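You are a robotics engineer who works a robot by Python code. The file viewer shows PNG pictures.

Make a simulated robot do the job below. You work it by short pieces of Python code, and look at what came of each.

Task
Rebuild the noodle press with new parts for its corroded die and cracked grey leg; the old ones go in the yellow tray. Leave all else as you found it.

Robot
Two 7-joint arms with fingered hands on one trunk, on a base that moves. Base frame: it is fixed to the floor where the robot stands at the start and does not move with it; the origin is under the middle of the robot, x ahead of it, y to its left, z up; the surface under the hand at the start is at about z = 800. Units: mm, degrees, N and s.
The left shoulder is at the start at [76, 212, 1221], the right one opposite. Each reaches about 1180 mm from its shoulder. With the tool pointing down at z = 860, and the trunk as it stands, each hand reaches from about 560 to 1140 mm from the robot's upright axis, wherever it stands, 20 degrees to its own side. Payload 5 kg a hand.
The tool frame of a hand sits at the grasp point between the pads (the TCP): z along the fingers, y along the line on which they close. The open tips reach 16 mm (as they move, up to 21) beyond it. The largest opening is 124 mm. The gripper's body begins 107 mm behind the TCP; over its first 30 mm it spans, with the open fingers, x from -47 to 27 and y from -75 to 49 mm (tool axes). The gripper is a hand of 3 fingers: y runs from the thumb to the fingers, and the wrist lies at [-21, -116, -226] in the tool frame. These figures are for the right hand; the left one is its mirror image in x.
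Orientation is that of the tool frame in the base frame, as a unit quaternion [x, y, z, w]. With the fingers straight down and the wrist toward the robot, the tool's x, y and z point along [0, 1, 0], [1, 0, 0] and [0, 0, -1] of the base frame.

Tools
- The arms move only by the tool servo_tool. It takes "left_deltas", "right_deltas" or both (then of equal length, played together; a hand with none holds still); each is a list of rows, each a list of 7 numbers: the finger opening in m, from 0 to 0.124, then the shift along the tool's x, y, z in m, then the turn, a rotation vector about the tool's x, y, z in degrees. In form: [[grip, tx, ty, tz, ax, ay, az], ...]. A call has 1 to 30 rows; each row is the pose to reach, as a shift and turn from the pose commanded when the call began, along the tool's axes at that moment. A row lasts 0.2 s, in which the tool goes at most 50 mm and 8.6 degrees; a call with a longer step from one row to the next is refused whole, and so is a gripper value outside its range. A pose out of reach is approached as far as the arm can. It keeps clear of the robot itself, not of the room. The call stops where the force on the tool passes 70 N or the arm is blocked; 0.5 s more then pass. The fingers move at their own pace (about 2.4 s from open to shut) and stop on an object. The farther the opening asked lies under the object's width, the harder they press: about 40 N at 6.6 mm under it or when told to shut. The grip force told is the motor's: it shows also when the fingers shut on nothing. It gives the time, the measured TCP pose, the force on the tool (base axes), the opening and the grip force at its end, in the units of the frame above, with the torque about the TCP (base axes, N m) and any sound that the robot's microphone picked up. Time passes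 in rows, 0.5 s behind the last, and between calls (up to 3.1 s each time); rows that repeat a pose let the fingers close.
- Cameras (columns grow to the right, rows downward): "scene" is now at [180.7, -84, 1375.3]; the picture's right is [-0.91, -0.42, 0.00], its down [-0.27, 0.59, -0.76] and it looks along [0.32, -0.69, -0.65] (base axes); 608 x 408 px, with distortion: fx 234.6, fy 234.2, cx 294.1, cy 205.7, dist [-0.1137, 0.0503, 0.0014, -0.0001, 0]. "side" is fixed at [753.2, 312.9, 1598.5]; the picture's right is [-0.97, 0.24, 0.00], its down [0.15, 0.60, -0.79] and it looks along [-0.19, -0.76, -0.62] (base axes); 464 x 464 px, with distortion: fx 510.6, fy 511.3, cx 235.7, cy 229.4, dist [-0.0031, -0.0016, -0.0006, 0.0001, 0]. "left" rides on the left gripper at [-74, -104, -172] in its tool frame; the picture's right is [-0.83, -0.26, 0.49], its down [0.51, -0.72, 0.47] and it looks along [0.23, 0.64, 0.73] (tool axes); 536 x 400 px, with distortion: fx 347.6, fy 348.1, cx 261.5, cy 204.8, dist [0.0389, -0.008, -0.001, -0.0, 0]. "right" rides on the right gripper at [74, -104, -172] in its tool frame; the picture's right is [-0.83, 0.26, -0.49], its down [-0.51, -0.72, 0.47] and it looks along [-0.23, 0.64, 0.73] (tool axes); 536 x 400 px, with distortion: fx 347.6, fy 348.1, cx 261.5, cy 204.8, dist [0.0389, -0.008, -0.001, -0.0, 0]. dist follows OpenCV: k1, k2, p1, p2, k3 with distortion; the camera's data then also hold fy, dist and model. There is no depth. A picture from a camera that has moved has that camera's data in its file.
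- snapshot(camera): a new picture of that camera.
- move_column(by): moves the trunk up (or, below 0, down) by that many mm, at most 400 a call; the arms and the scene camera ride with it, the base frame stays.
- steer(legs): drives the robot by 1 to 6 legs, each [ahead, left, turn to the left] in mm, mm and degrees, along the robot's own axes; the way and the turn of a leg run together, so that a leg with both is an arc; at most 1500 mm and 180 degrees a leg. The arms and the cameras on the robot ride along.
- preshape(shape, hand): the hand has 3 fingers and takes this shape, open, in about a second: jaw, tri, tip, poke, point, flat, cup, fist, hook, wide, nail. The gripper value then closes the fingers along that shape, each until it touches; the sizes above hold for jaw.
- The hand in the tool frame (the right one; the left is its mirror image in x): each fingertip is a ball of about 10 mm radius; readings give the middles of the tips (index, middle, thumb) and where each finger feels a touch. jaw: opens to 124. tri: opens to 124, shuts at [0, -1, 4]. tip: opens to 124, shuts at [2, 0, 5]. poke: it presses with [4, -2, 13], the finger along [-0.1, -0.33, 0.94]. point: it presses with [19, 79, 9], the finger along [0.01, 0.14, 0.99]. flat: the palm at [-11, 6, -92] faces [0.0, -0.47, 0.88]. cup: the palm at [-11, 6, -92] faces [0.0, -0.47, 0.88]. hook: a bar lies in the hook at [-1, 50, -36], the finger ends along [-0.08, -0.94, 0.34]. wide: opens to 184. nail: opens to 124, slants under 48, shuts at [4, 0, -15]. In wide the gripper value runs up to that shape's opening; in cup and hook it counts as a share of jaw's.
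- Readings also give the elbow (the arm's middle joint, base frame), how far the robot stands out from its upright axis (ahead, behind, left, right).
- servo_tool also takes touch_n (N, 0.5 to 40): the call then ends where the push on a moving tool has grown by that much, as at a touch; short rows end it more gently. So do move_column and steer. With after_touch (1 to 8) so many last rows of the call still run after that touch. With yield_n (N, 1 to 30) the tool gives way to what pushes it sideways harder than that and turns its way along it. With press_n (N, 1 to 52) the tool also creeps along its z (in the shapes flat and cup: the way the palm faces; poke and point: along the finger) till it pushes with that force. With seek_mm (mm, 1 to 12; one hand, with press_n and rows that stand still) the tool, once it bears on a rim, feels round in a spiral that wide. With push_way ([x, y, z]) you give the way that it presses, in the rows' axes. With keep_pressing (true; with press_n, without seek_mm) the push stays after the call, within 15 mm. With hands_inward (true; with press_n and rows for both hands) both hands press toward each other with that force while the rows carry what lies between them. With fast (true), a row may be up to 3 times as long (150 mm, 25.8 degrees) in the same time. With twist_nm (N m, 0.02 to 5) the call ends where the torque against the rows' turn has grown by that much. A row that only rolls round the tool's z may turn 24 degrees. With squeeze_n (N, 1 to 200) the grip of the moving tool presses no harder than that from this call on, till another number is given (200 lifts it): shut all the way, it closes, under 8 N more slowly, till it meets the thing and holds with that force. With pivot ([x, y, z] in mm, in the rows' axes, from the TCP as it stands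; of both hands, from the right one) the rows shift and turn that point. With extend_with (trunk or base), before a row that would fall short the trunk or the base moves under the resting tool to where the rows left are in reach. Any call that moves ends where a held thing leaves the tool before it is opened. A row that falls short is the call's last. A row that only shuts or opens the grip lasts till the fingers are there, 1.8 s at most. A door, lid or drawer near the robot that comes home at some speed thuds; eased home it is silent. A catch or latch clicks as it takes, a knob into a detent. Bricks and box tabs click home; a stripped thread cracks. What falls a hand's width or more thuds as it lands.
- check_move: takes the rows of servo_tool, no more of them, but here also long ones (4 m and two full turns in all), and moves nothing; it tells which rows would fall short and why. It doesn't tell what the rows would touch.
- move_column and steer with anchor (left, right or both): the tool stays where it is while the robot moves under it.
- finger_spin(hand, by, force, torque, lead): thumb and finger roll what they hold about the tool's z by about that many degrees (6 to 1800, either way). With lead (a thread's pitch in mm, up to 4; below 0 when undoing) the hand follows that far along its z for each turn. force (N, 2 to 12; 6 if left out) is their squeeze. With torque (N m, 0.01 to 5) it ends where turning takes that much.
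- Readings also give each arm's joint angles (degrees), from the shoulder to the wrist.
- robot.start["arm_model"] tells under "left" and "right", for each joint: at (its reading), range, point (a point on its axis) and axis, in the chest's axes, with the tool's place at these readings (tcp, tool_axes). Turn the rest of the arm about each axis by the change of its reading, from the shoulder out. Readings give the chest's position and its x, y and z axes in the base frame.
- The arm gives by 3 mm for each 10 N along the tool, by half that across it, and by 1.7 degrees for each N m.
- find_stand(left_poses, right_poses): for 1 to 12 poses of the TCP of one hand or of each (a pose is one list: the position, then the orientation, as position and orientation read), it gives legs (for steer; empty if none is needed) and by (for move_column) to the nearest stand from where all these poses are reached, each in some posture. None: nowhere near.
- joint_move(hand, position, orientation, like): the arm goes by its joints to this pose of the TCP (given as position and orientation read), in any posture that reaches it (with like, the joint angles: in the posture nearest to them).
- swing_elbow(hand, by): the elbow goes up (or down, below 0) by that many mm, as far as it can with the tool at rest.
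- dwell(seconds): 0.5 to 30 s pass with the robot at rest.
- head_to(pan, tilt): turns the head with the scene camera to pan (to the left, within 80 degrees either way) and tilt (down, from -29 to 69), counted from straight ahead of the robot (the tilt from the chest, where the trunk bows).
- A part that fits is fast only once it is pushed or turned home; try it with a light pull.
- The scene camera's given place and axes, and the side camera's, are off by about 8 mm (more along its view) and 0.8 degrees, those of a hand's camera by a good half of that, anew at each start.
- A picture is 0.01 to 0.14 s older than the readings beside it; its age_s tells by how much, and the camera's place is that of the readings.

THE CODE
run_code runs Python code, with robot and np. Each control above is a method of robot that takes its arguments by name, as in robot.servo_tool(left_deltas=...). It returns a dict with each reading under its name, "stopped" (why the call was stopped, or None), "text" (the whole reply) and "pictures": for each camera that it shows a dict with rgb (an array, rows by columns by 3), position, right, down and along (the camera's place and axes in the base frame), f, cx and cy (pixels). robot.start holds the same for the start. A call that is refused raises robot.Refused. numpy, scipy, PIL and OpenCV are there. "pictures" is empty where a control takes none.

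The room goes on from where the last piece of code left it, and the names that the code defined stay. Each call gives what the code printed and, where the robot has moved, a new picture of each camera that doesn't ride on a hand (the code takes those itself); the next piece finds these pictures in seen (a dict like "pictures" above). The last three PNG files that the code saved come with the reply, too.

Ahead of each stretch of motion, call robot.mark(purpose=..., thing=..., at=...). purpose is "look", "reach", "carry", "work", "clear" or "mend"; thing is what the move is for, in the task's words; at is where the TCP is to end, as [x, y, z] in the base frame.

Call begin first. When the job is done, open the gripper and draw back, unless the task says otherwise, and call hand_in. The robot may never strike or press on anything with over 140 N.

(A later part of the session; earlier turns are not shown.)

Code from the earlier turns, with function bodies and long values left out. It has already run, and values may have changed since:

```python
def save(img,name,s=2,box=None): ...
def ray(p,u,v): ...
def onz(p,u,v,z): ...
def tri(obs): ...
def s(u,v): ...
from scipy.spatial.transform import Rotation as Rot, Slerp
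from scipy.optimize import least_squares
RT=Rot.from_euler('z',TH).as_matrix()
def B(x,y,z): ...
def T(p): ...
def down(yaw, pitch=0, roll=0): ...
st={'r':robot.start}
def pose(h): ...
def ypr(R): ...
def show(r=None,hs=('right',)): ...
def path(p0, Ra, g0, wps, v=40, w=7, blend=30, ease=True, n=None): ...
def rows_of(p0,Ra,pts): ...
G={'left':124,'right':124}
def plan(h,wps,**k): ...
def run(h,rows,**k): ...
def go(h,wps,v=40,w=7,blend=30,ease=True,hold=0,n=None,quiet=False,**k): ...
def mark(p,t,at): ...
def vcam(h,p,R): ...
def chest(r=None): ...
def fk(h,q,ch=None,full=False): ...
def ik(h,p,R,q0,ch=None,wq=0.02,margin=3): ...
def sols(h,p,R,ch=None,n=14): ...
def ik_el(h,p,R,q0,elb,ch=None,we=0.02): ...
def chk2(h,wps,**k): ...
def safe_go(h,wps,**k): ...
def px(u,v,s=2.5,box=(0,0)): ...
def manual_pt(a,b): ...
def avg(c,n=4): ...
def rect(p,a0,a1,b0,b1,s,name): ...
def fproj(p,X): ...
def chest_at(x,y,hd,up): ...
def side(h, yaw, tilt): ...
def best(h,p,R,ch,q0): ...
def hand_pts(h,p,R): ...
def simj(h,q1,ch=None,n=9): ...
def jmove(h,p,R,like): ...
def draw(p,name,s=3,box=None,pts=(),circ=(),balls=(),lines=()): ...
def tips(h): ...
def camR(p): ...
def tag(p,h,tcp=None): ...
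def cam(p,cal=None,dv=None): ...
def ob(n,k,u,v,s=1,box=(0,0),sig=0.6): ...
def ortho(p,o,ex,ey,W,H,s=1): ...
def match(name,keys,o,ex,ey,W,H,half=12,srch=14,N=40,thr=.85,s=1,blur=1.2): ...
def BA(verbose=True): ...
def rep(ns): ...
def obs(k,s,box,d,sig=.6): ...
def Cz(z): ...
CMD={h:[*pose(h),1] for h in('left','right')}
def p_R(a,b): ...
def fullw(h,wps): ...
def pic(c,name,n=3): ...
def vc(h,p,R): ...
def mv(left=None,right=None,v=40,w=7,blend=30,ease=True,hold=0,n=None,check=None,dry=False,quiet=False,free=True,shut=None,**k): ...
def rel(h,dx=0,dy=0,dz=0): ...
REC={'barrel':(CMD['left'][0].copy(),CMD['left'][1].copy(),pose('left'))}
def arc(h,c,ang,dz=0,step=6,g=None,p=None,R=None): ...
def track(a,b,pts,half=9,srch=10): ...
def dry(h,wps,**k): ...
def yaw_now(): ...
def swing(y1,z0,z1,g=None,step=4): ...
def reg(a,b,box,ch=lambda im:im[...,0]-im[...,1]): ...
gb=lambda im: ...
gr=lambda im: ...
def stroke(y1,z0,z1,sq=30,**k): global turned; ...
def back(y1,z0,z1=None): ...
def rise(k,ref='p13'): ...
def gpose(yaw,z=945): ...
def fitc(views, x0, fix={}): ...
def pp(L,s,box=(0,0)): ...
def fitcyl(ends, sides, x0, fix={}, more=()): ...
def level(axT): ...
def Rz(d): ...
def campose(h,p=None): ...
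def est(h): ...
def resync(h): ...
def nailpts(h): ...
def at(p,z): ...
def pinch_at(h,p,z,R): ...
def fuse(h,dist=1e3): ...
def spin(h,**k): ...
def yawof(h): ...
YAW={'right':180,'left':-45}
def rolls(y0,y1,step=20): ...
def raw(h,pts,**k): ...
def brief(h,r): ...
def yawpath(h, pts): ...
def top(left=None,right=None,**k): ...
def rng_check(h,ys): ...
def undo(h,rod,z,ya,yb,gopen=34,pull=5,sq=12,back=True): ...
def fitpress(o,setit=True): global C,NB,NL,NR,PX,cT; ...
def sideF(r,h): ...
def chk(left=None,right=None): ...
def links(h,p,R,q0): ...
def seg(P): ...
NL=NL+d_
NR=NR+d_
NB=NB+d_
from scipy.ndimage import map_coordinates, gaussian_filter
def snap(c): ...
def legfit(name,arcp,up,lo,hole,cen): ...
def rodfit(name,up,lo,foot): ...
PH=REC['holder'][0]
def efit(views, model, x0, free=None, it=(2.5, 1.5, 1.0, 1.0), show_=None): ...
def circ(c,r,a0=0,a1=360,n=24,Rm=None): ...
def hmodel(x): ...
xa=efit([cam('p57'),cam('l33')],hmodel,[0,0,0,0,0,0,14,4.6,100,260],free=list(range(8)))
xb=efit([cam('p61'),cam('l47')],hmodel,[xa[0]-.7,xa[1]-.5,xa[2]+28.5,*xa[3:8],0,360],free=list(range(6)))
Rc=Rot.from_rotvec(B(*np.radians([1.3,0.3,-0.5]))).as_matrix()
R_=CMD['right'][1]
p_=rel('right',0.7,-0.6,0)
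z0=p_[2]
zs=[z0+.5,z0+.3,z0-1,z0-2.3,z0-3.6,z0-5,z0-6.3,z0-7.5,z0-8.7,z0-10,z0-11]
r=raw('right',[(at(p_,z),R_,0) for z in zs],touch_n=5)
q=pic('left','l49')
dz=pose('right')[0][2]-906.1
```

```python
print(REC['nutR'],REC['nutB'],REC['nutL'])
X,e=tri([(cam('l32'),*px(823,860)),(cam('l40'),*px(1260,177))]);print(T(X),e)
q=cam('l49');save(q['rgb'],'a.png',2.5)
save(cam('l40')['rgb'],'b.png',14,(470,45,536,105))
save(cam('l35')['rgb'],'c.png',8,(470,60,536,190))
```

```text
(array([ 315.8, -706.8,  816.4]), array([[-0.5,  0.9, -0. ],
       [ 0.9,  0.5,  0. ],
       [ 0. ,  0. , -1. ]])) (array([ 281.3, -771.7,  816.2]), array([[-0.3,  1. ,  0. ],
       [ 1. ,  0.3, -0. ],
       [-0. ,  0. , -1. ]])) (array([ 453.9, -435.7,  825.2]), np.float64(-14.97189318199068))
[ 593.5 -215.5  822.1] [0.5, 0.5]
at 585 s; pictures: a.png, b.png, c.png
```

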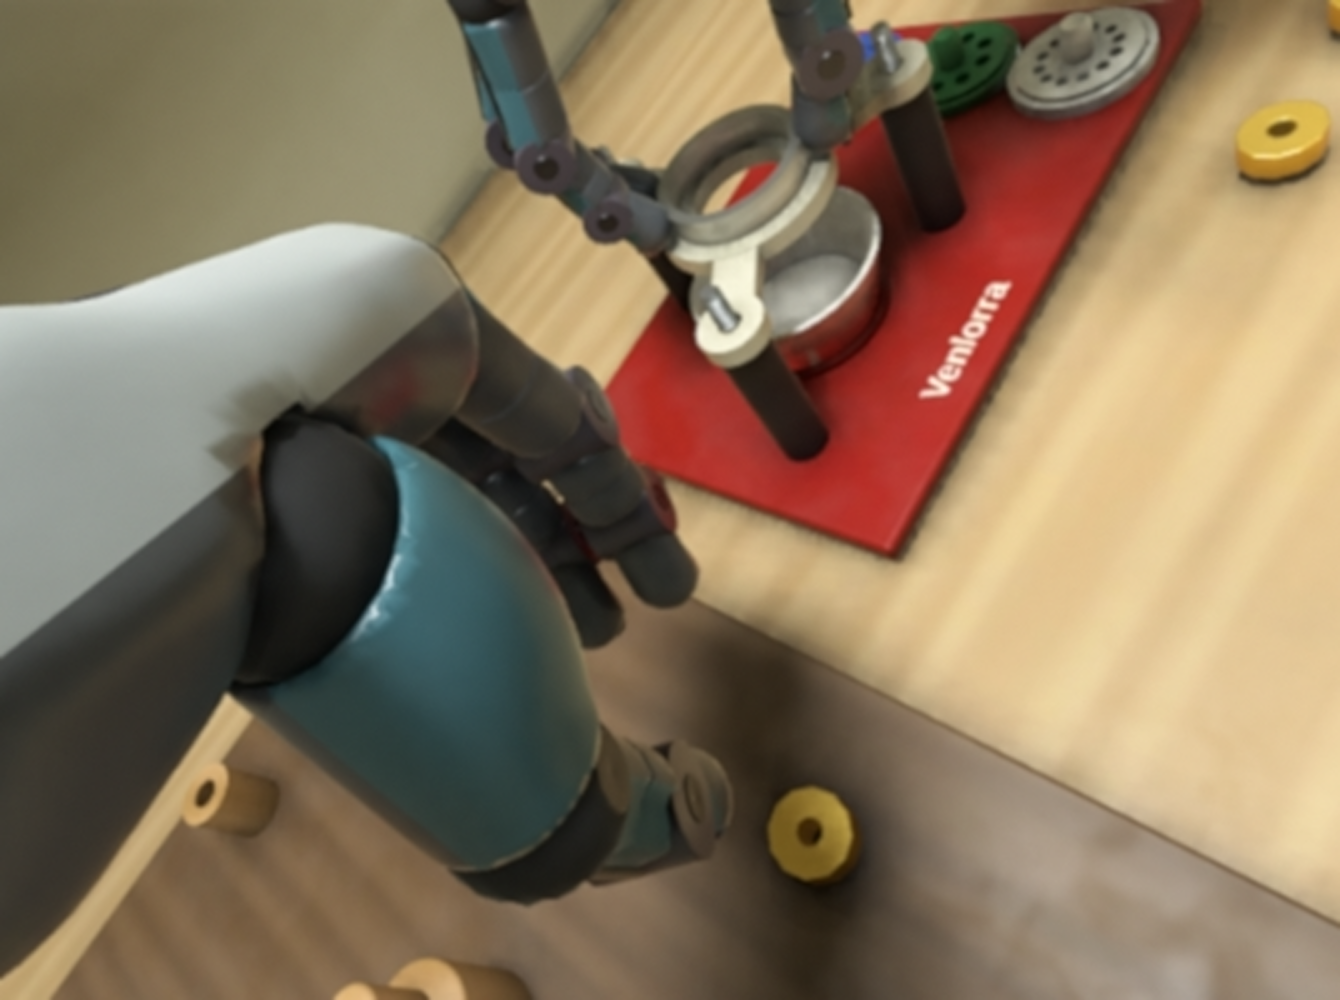

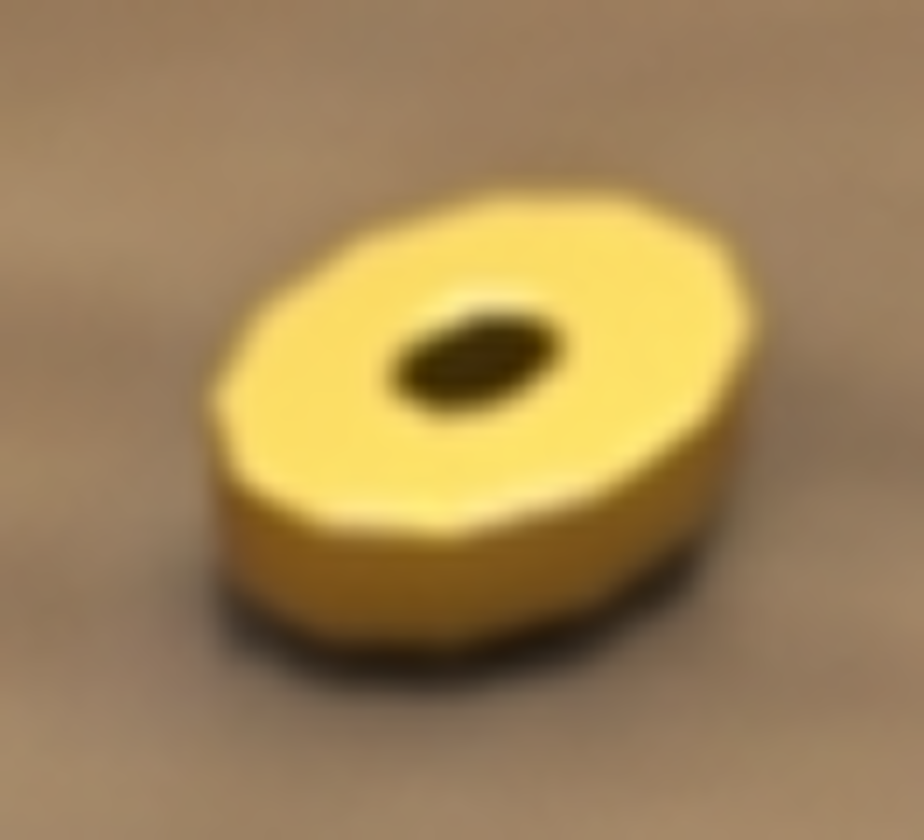

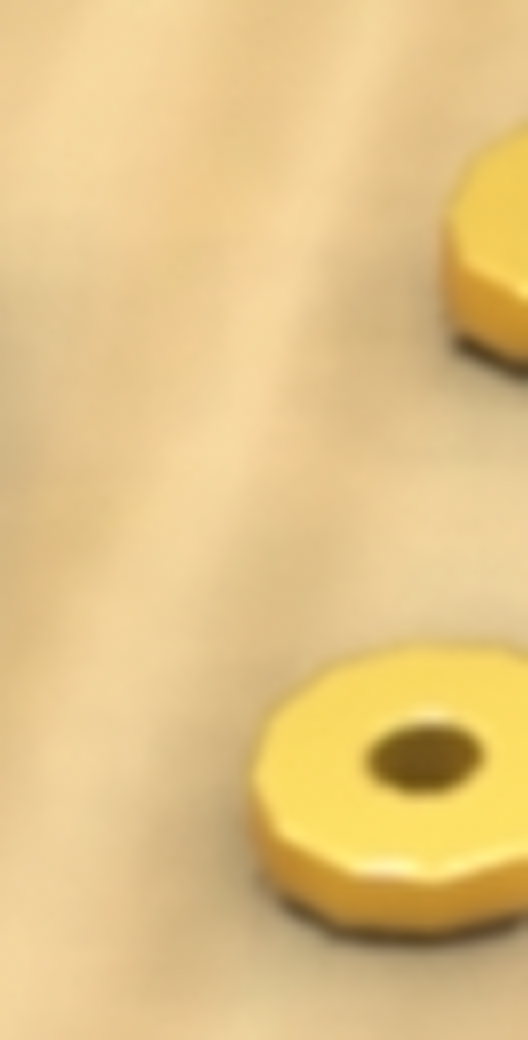

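```python
nR=(onz(cam('l49'),*px(1282,129),816)+onz(cam('l35'),*px(1307,387),816))/2;print(T(nR),T(onz(cam('l35'),*px(1307,387),816)))
nL=B(593.2,-215.3,0);nB=B(570,-591,0)
pR=CMD['right'][0].copy();RR=CMD['right'][1];YAW['right']=ypr(RR)[0]
mark('clear','die holder',at(pR,950))
r=raw('right',[(pR,RR,0),(pR,RR,72)]);resync('right')
mark('reach','thumb nuts',at(nL,824.5))
r=top(right=[(at(pR,955),40,72),(B(610,-560,930),40,50),(at(nB,875),40,40),(at(nB,850),40,38)],left=[(at(nL,870),-20,38),(at(nL,845),-15,38)],v=32,hold=1)
q=pic('right','p64');draw(q,'a.png',2.5,circ=[(at(nB,816),13.5),(at(nR,816),13.5)])
q=pic('left','l50');draw(q,'b.png',2.5,circ=[(at(nL,821.5),13.5)])
```

```text
[ 573.9 -517.1  816. ] [ 574.4 -516.9  816. ]
left T [ 591.4 -214.5  842.8] ypr [-15.2   0.   -0.3] F_T [-0.4  0.2 -0.6] tq [0.01, 0.02, 0.01] gap 36.9 gf 0.0 q [72.0, 40.1, -84.2, 114.2, 24.4, -72.4, 73.5] elbT [ 388.6  266.3 1123.7]
right T [ 568.9 -590.7  851.5] ypr [39.8 -0.1 -0.1] F_T [ 0.9 -0.4 -0.5] tq [-0.02, 0.04, 0.02] gap 35.7 gf 0.1 q [65.7, 66.0, -70.3, 99.4, 84.9, -40.1, -22.3] elbT [  99.2 -828.6 1198.2]
time_s: 589.5 | left joints allow a turn about the tool's z of: [230.0, -100.0] | right joints allow a turn about the tool's z of: [170.0, -160.0]
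at 589 s; pictures: scene, side, a.png, b.png
```

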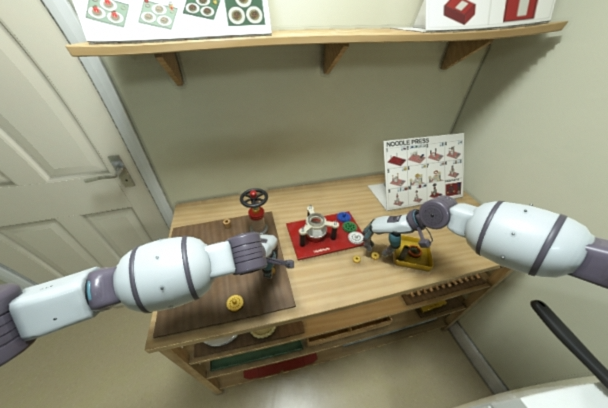

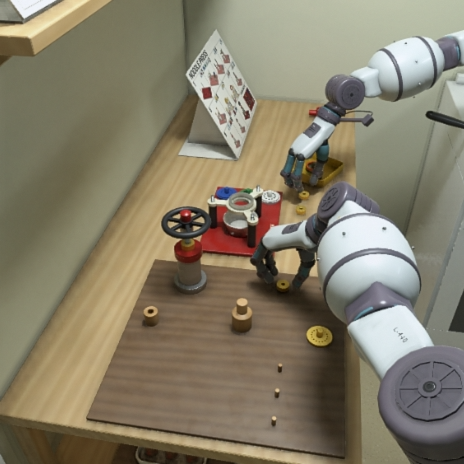

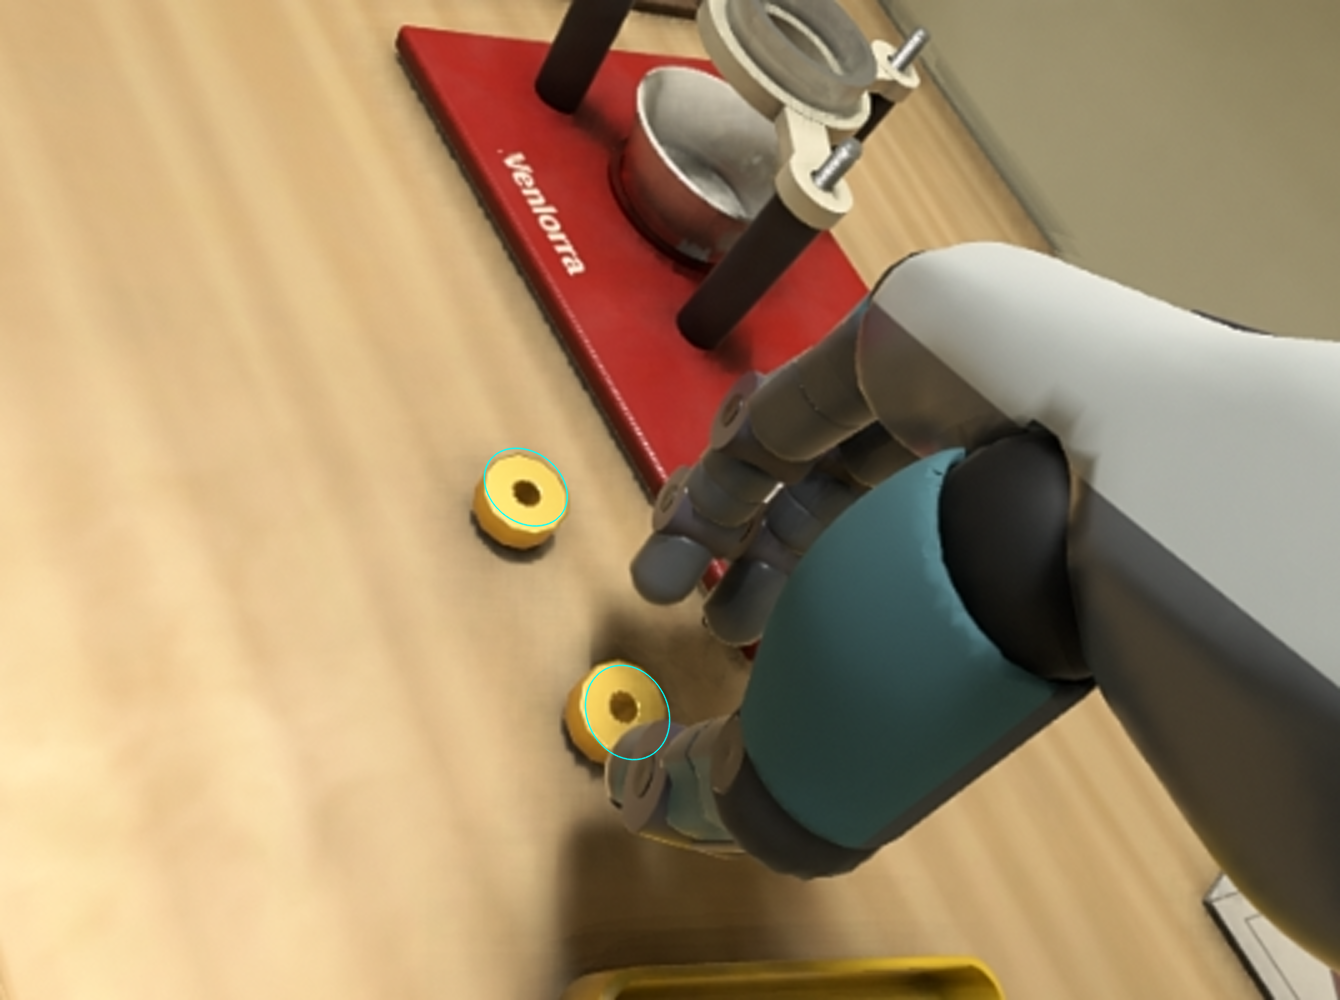

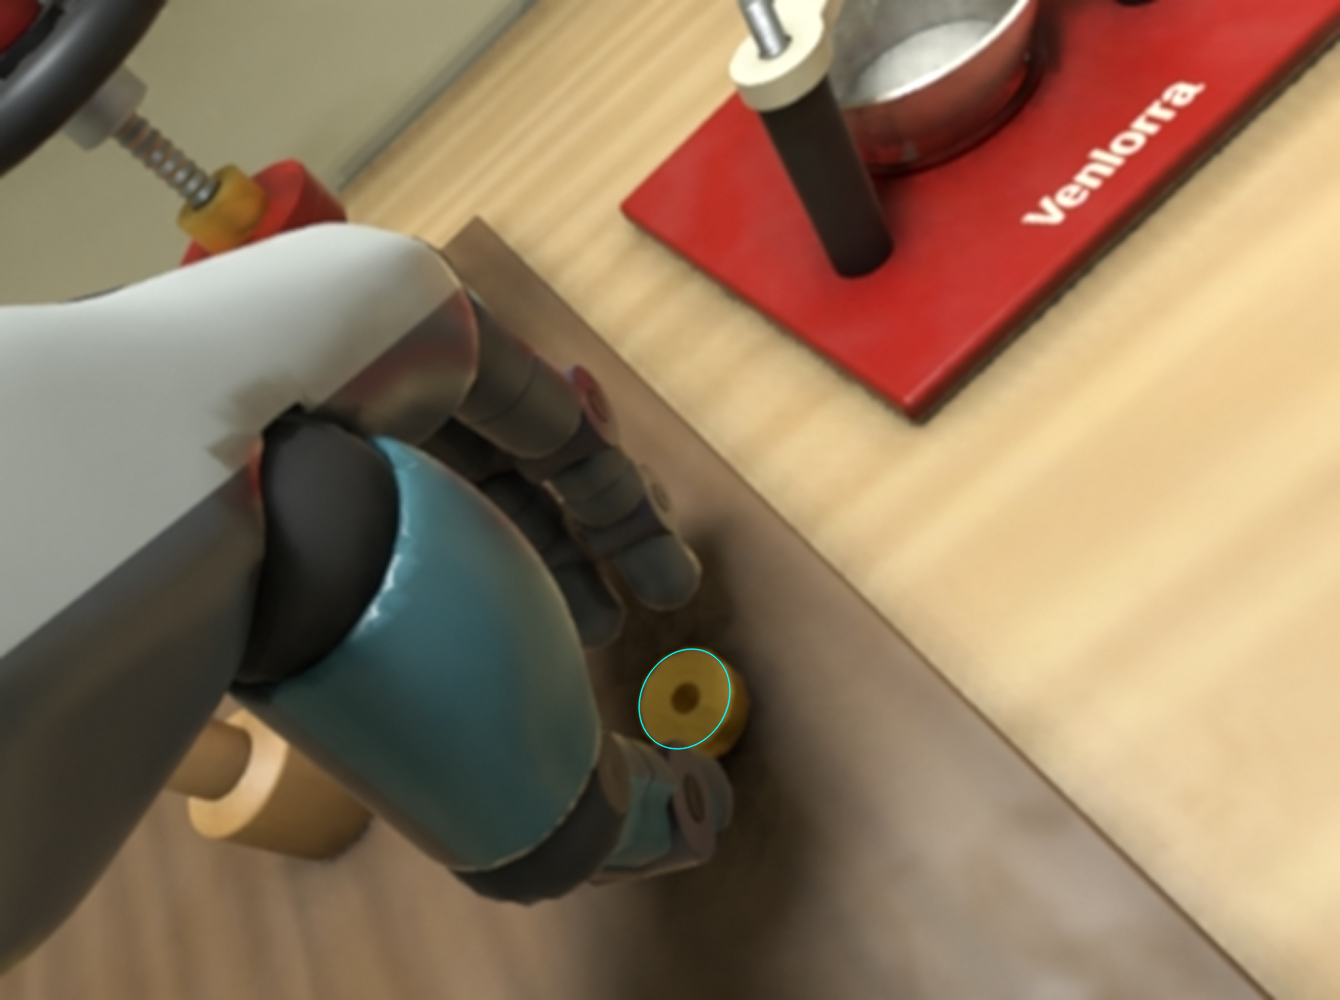

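```python
X,e=tri([(cam('p64'),*px(527,493)),(cam('l35'),*px(1307,387)),(cam('l49'),*px(1282,129))]);print(T(X),e);zn=X[2]
nR=onz(cam('p64'),*px(527,493),zn);nB=onz(cam('p64'),*px(624,706),zn);print(T(nR),T(nB))
for h in('left','right'): print(T(est(h)[0]-CMD[h][0]));fuse(h,0);fuse(h,0)
r=top(right=[(at(nB,832),40,36),(at(nB,818.3),40,34)],left=[(at(nL,834),-15,36),(at(nL,824.2),-15,34)],v=10,touch_n=4,hold=1)
if not r['stopped']:
    r=robot.servo_tool(left_deltas=[[0]*7]*4,right_deltas=[[0]*7]*4,squeeze_n=12);st['r']=r;G['left']=G['right']=0;show(r,('left','right'));print(r['left_fingertips'],r['right_fingertips'])
q=pic('right','p65');save(q['rgb'],'a.png',8,(205,215,325,335))
q=pic('left','l51');save(q['rgb'],'b.png',8,(205,215,325,335))
```

```text
[ 574.3 -518.6  814.2] [0.0, 0.5, 0.4]
[ 574.2 -518.7  814.2] [ 570.7 -589.1  814.2]
[-1.9  0.7 -1.1]
[-1.   0.7  0.2]
left T [ 594.  -215.2  825.1] ypr [-14.7  -0.3  -0.3] F_T [0.3 0.7 0.2] tq [0.0, -0.03, 0.01] gap 35.2 gf 0.1 q [70.6, 39.4, -84.4, 112.3, 22.9, -71.3, 73.9] elbT [ 388.9  262.8 1110.8]
right T [ 572.2 -588.7  818.6] ypr [40.  -0.2 -0.1] F_T [ 0.3 -0.9  0.2] tq [-0.02, -0.02, -0.01] gap 35.5 gf 0.1 q [63.8, 64.2, -70.6, 96.8, 84.5, -38.1, -24.0] elbT [ 102.9 -821.2 1182.3]
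time_s: 591.2 | left_touch: [-, -, [-5.0, -33.2, 16.4]] | left joints allow a turn about the tool's z of: [230.0, -100.0] | right joints allow a turn about the tool's z of: [170.0, -160.0]
left T [ 593.9 -215.1  825.5] ypr [-14.7  -0.1  -0.2] F_T [-0.2  0.6  0.1] tq [-0.05, -0.01, -0.01] gap 16.8 gf 10.6 q [70.6, 39.4, -84.4, 112.4, 22.9, -71.4, 73.9] elbT [ 388.9  262.8 1110.8]
right T [ 572.1 -588.9  818.9] ypr [39.9 -0.1 -0.1] F_T [-1.1  1.2 -0.5] tq [0.05, -0.02, 0.0] gap 17.3 gf 10.7 q [63.8, 64.2, -70.6, 96.8, 84.5, -38.1, -24.0] elbT [ 101.1 -824.8 1183.5]
time_s: 593.5 | left_mean force: [-0.13, 0.18, 0.19] | left_touch: [[-9.6, 12.5, 5.0], [7.5, 9.2, 5.6], [-1.7, -12.1, 3.2]] | right_mean force: [-0.22, 0.14, 0.38] | right_touch: [[7.8, 14.7, 5.1], [-8.5, 10.8, 3.5], [1.2, -11.1, 3.4]] | left joints allow a turn about the tool's z of: [230.0, -100.0] | right joints allow a turn about the tool's z of: [170.0, -160.0]
[[-13.0, 18.9, 5.4], [13.2, 17.7, 5.0], [0.5, -19.6, 3.3]] [[13.4, 18.9, 5.1], [-13.6, 16.7, 5.4], [0.7, -20.4, 2.9]]
at 594 s; pictures: scene, side, a.png, b.png
```

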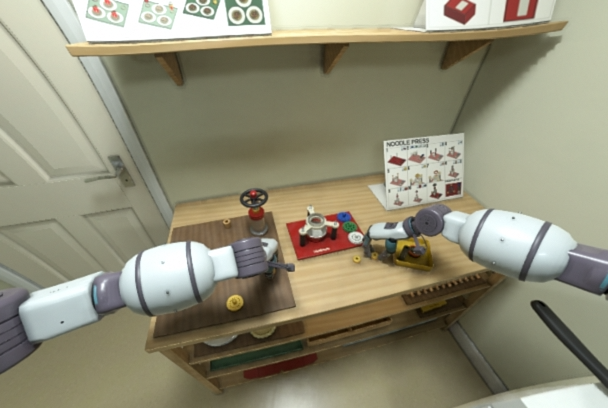

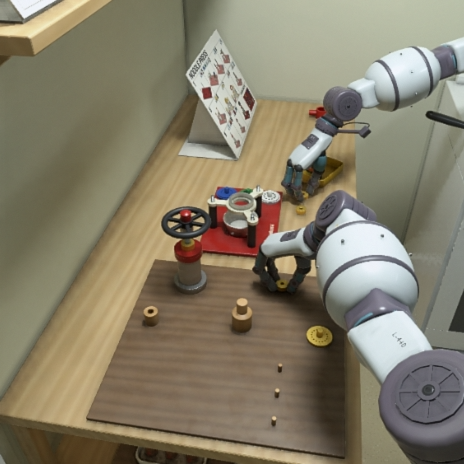

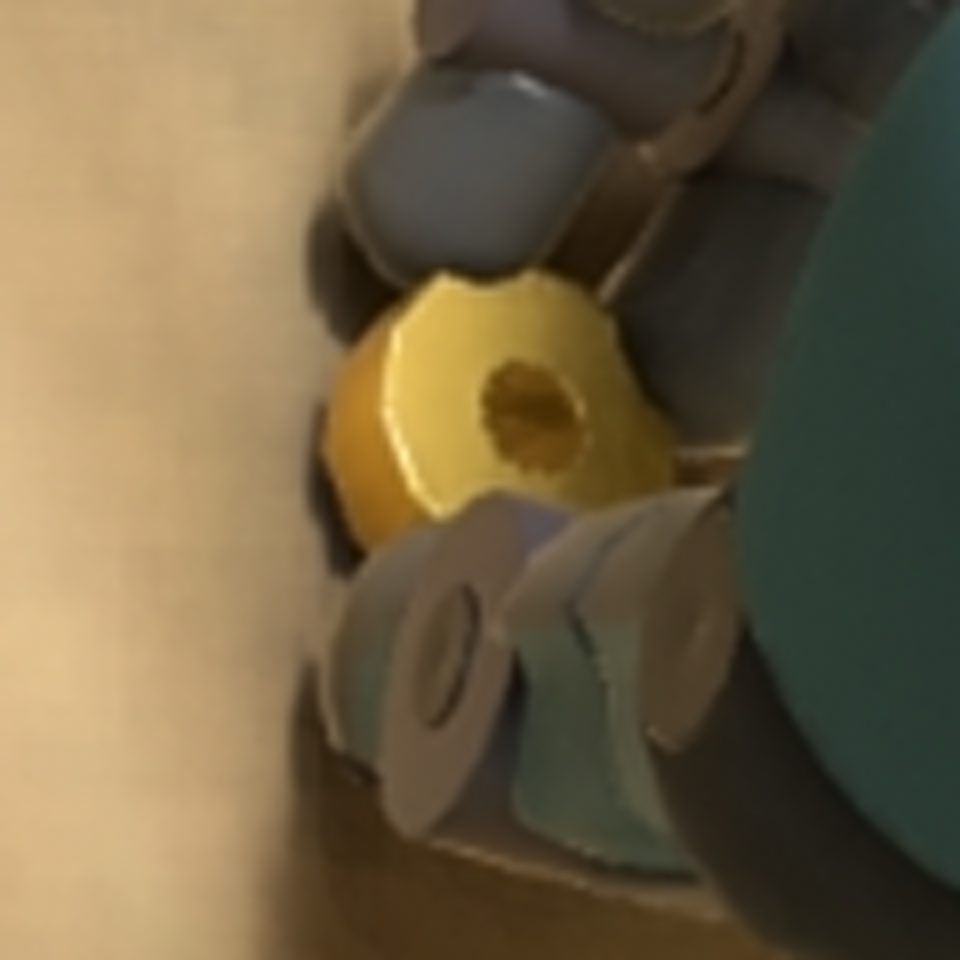

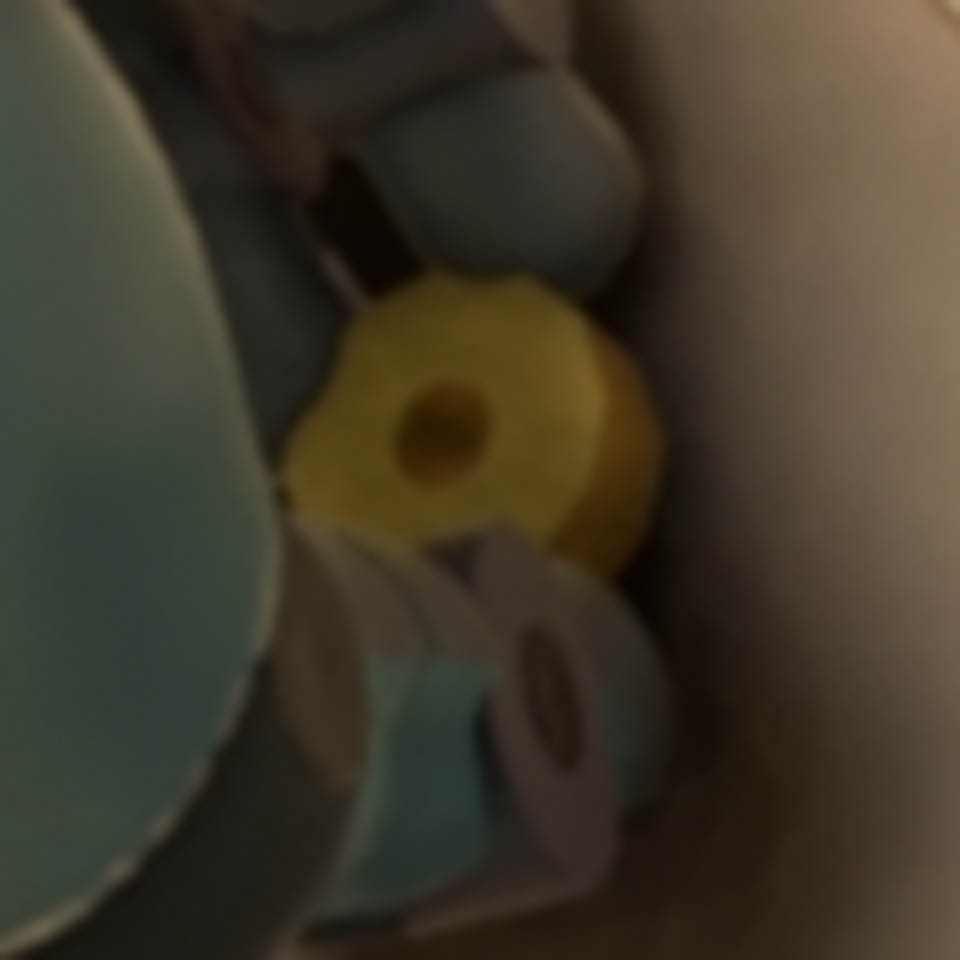

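```python
def inhand(name,uv,zt):
    q=cam(name);R,t=q['Rt'];o,d=ray(q,*uv);o=R.T@(o-t);d=R.T@d;return o+d*(zt-o[2])/d[2]
bx=(205,215,325,335)
oL=inhand('l51',px(442,435,8,bx),3.7);oR=inhand('p65',px(535,417,8,bx),4.5);print(oL,oR)
tg=at(NL,930)-down(50)@(oL*[1,1,0])
mark('carry','thumb nut',at(tg,914))
r=top(left=[(rel('left',dz=50),-10,0),(B(640,-290,945),25,0),(at(tg,942),50,0),(at(tg,930),50,0)],right=[(rel('right',dz=50),40,0),(B(600,-610,940),45,0)],v=30,hold=2)
q=pic('left','l52');draw(q,'b.png',6,(180,180,360,360),pts=[NL],circ=[(at(NL,891.5),13.1),(at(NL,926.3),4.2),(Cz(902.8),29.7)])
q=pic('right','p66');draw(q,'a.png',2.5,pts=[NL,NR,NB])
print(T(est('left')[0]),T(CMD['left'][0]))
```

```text
[-0.7  2.   3.7] [0.2 2.5 4.5]
left T [ 677.8 -347.   928.7] ypr [50.   0.2 -0. ] F_T [ 0.5  0.  -0.2] tq [0.02, 0.03, 0.0] gap 17.4 gf 12.1 q [84.3, 8.4, -82.5, 82.4, 37.7, -113.8, 123.6] elbT [ 479.6    8.3 1160.1]
right T [ 599.6 -611.5  940.5] ypr [44.7  0.2 -0. ] F_T [-0.4 -0.1 -0.2] tq [-0.02, -0.02, 0.01] gap 16.1 gf 11.9 q [72.8, 66.3, -67.1, 97.2, 94.3, -50.2, -31.0] elbT [ 112.5 -834.1 1221.5]
time_s: 596.5 | left_mean force: [-0.36, 0.01, -0.6] | left_touch: [[-7.5, 13.0, 4.8], [8.2, 9.9, 3.6], [-1.1, -11.5, 3.5]] | right_mean force: [-0.14, 0.24, -0.32] | right_touch: [[7.6, 14.4, 5.3], [-7.5, 12.4, 4.8], [0.2, -12.0, 3.6]] | left joints allow a turn about the tool's z of: [280.0, -50.0] | right joints allow a turn about the tool's z of: [120.0, -150.0]
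[ 677.2 -347.4  928.8] [ 678.5 -348.   929.8]
at 596 s; pictures: scene, side, b.png, a.png
```

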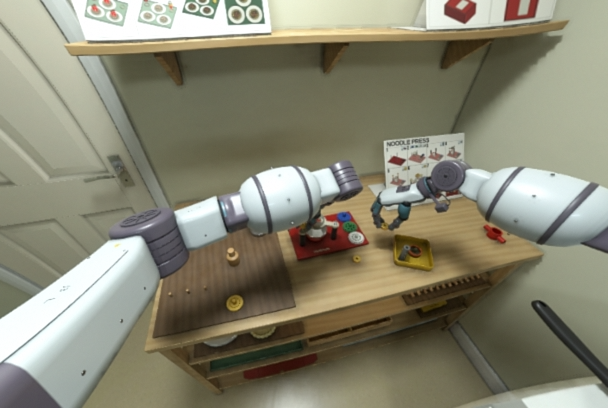

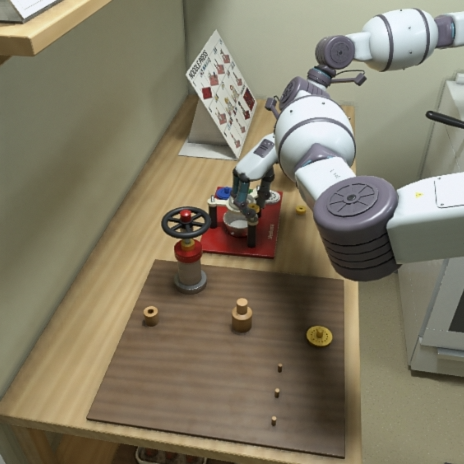

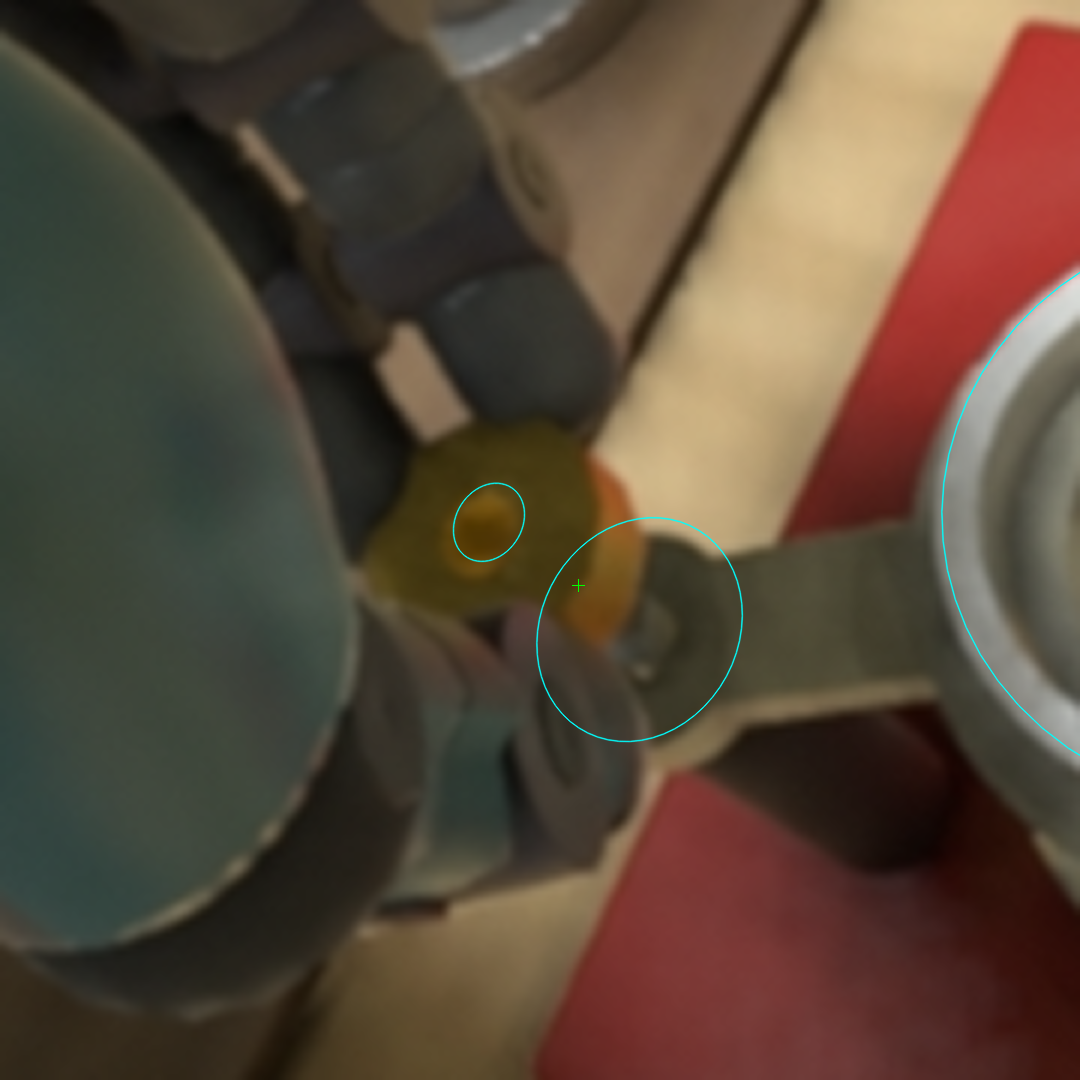

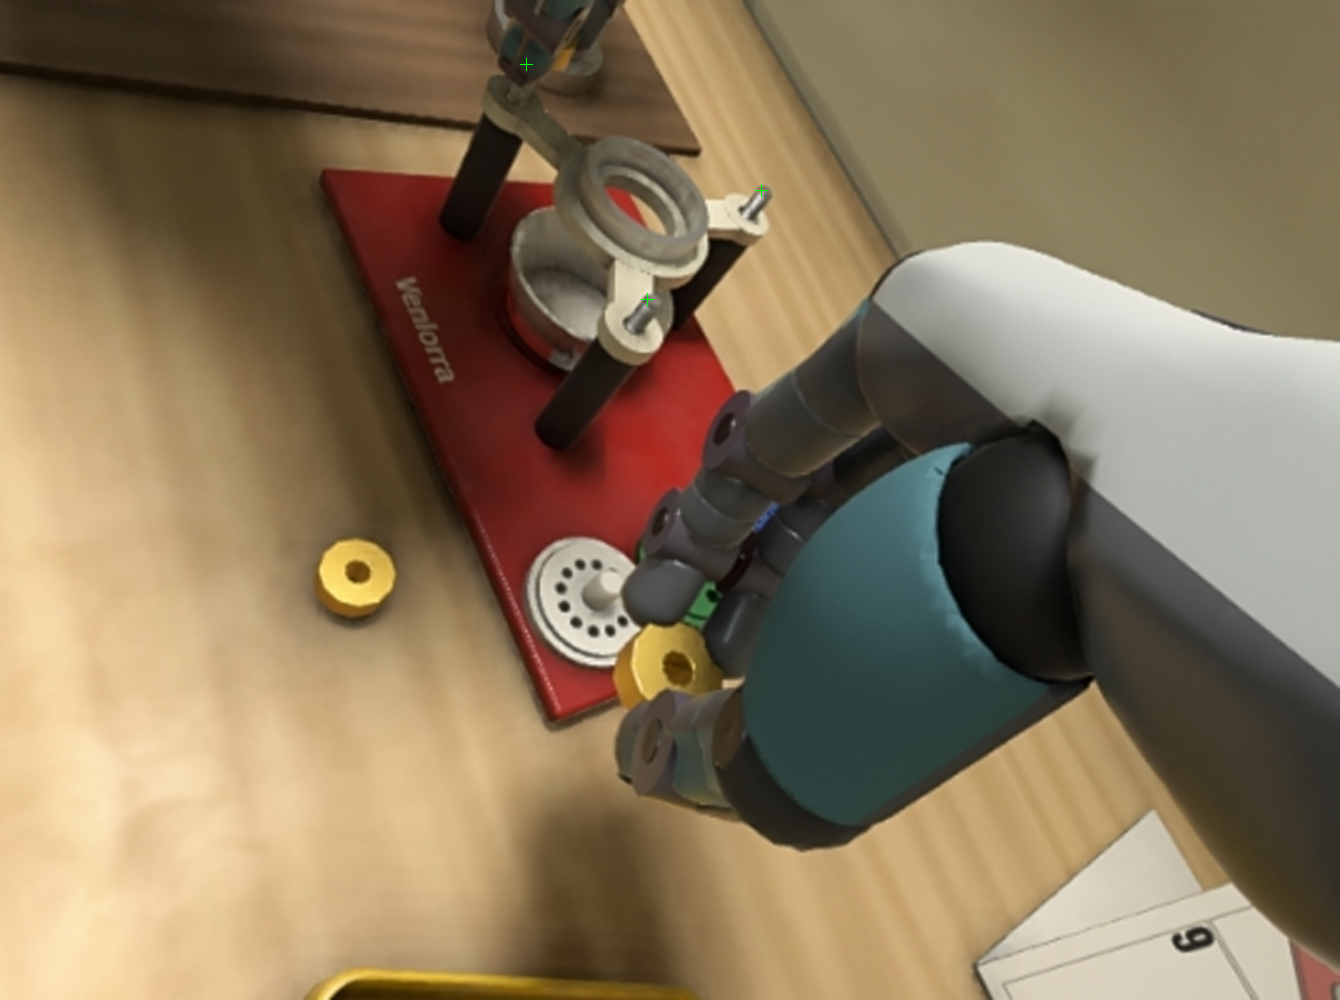

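```python
q=cam('l52');bx2=(235,240,325,320)
g=lambda im,k=0.55:(255*(im/255.)**k).astype(np.uint8)
def pm(x):
    c=Cz(891.5)+B(x[0],x[1],0);L=at(NL,891.5)+B(x[0],x[1],0)
    return [[circ(L,13.1,-10,60,8),circ(L,13.1,200,260,8),circ(c+[0,0,11.3],29.7,90,200,16),circ(c+[0,0,11.3],25.2,90,200,16)]]
x=efit([q],pm,[0,0])
q2=dict(q);q2['rgb']=g(q['rgb']);draw(q2,'a.png',12,bx2,lines=pm(x)[0],circ=[(at(NL,891.5)+B(x[0],x[1],0),4.7)])
```

```text
fit [-1.02, 0.15] n 39 med 0.31
at 596 s; pictures: a.png
```

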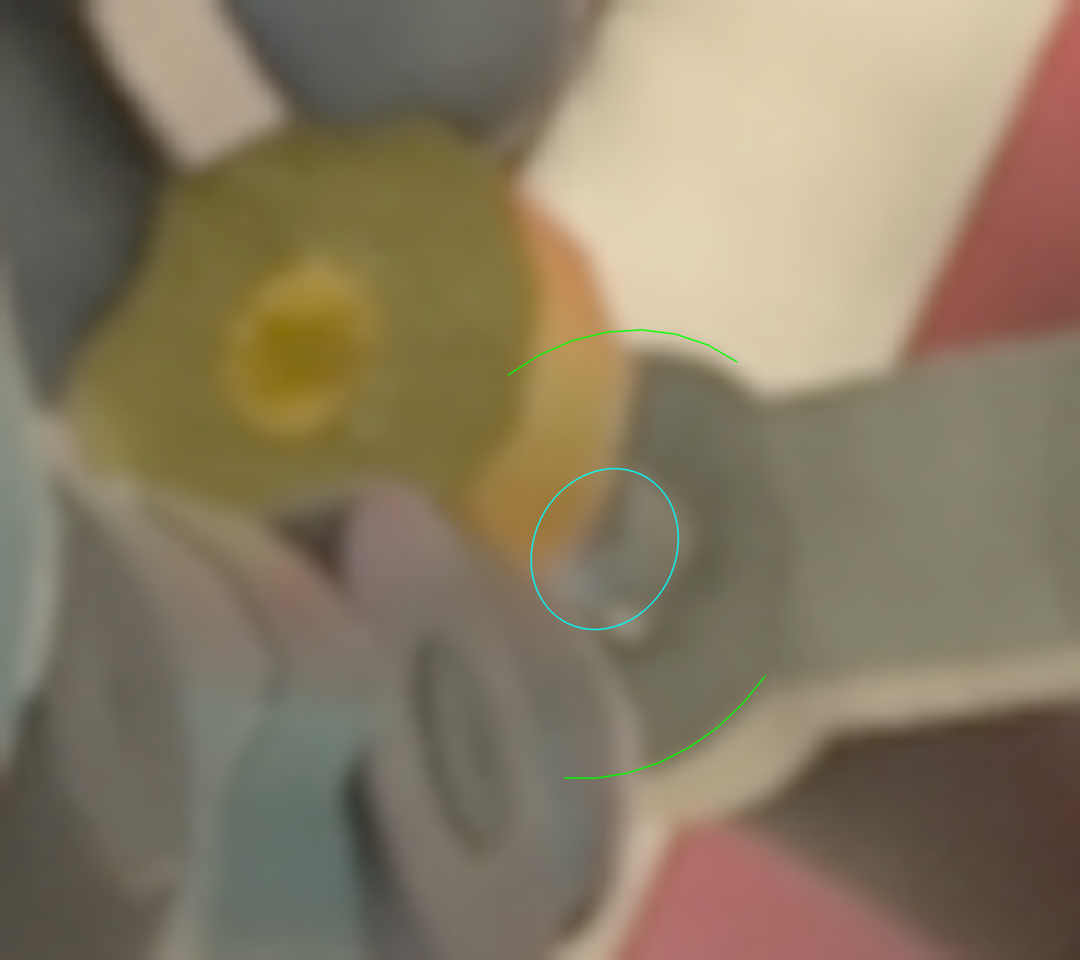

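```python
print(fitc([(q,pp([(640,351),(680,357),(720,375),(750,393),(760,690),(720,740),(660,778)],12,bx2))],[680,-347,891.5,13],fix={'z':891.5}))
print(T(onz(q,*px(615,560,12,bx2),891.5)),T(onz(q,*px(300,350,12,bx2),q['Rt'][1][2]-3.7)),T(q['Rt'][1]),T(NL))
```

```text
(array([ 678.5, -347.2,  891.5,   12.9]), 0.12)
[ 679.2 -347.9  891.5] [ 679.  -346.   925.1] [ 677.2 -347.4  928.8] [ 680.5 -346.9  906.1]
at 596 s; pictures: none, as the robot has not moved
```

```python
p_=rel('left',-0.6,-0.9,0);R_=down(50)
zs=[928,926.3,925,923.7,922.4,921,919,917,915.5,914.2,913,911.8,910.6]
r=raw('left',[(at(p_,z),R_,0) for z in zs],touch_n=2.5);show(r,('left',))
q=pic('left','l53');save(g(q['rgb']),'b.png',12,bx2)
q=pic('right','p67');save(g(q['rgb'],.8),'a.png',10,(170,0,270,80))
```

```text
STOPPED: stopped in row 13 (left hand): the force on the tool changed by as much as was asked; the commanded pose now lies on the row's line, as far along as the tool got
left T [ 679.1 -347.6  913.1] ypr [50.   0.2 -0. ] F_T [ 0.4  1.7 -0.9] tq [0.01, -0.03, -0.02] gap 16.8 gf 12.0 q [90.1, 8.4, -92.4, 81.4, 46.8, -107.8, 129.4] elbT [ 490.9    5.4 1202.1]
time_s: 599.5 | left_touch: [[-8.5, 13.1, 5.8], [8.1, 10.2, 3.4], [-1.1, -12.1, 4.0]] | right_touch: [[7.0, 13.7, 4.9], [-8.2, 11.9, 4.8], [-0.6, -10.7, 3.8]] | left joints allow a turn about the tool's z of: [280.0, -50.0] | stopped in row 13 (left hand): the force on the tool changed by as much as was asked; the commanded pose now lies on the row's line, as far along as the tool got
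at 600 s; pictures: scene, side, b.png, a.png
```

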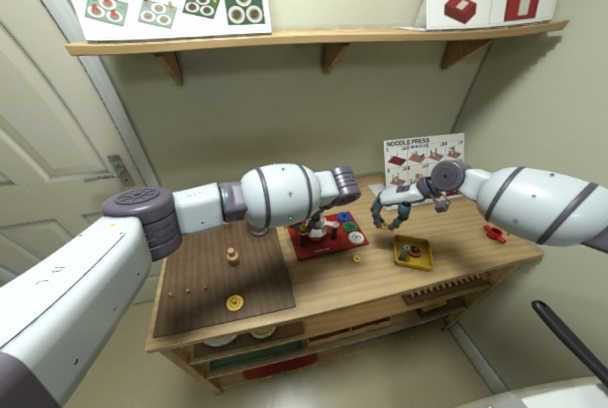

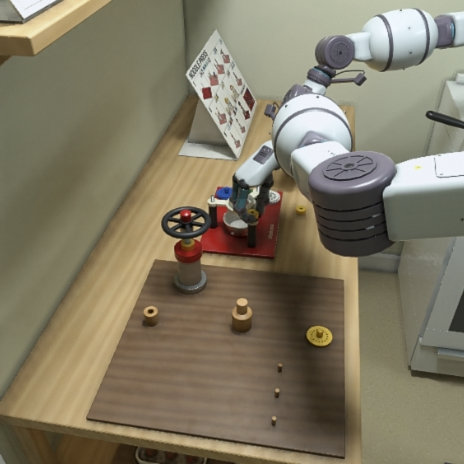

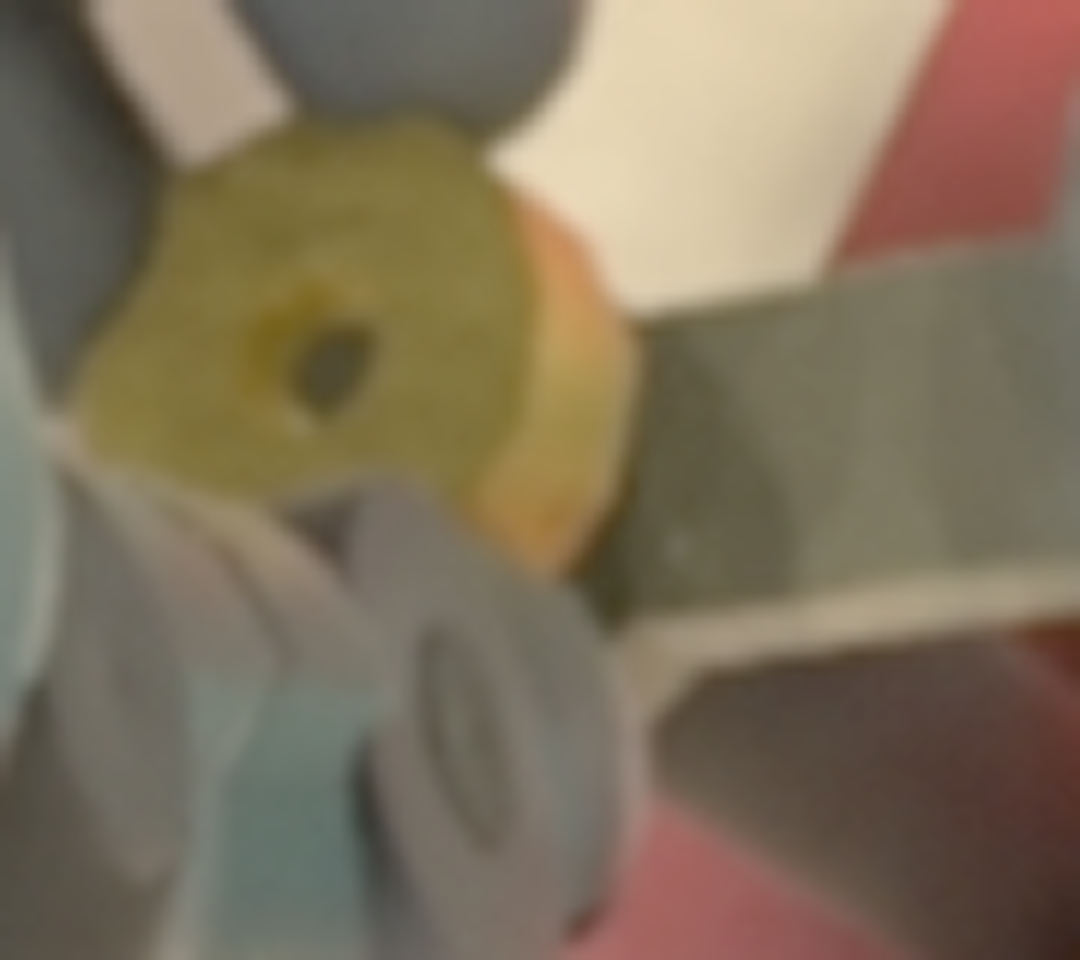

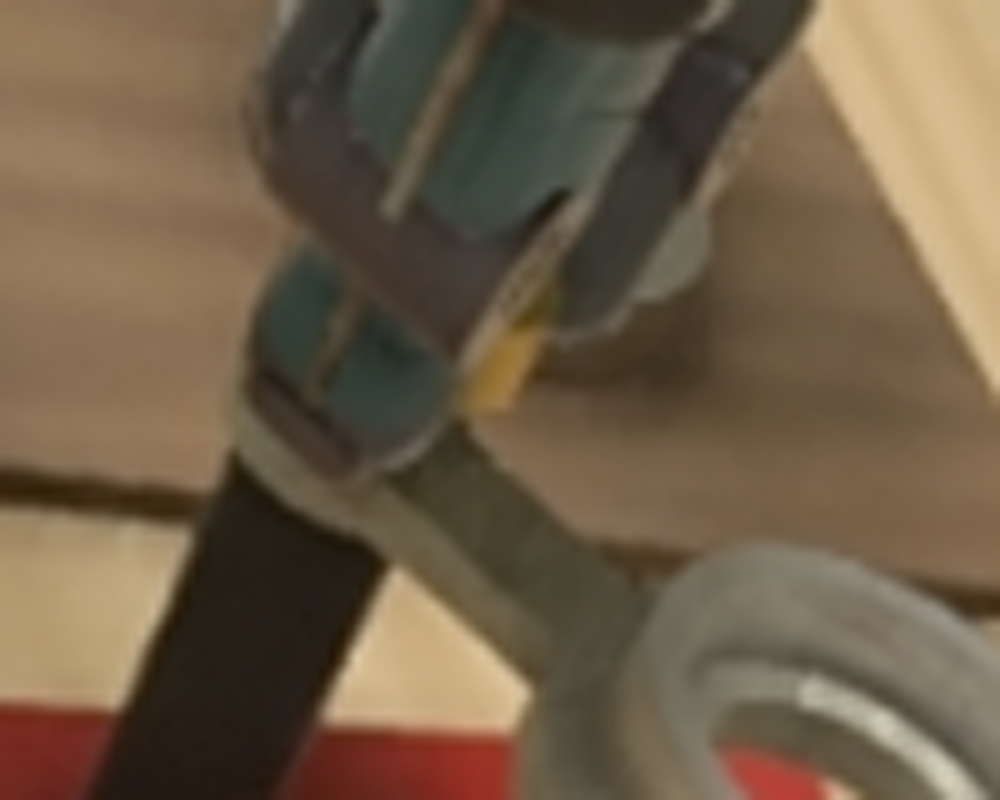

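```python
def rollpts(ax,z0,z1,y0,y1,g,off,step=20):
    ys=rolls(y0,y1,step)
    return [(at(ax,z0+(z1-z0)*(y-y0)/(y1-y0))-down(y)@np.array([off[0],off[1],0.]),down(y),g) for y in ys]
YAW['left']=50.
axL=CMD['left'][0]+CMD['left'][1]@(oL*[1,1,0])+B(0,0.2,0);print(T(axL),T(NL))
axL=(axL+NL)/2
z_=CMD['left'][0][2]
mark('work','thumb nut',at(axL,910))
pts=rollpts(axL,z_,z_,50,-150,0,oL,18);YAW['left']=-150.
r=raw('left',pts+[pts[-1]]*2,press_n=2.5,twist_nm=0.2);brief('left',r);print(r.get('left_touch'),T(est('left')[0]),T(CMD['left'][0]))
q=pic('left','l54');save(g(q['rgb']),'b.png',12,bx2)
q=pic('right','p68');save(g(q['rgb'],.8),'a.png',10,(170,0,270,80))
```

```text
[ 680.5 -345.9  913.5] [ 680.5 -346.9  906.1]
left T [ 681.4 -347.5  910.6] yaw -149.9 mF [2.3 1.5 2.3] tq [0.04, -0.07, 0.03] gap 16.5 t 602.9 None []
[[-7.6, 13.7, 4.9], [6.6, 11.6, 4.1], [-1.0, -12.0, 3.8]] [ 681.5 -348.   911.3] [ 682.6 -346.   913.5]
at 603 s; pictures: scene, side, b.png, a.png
```

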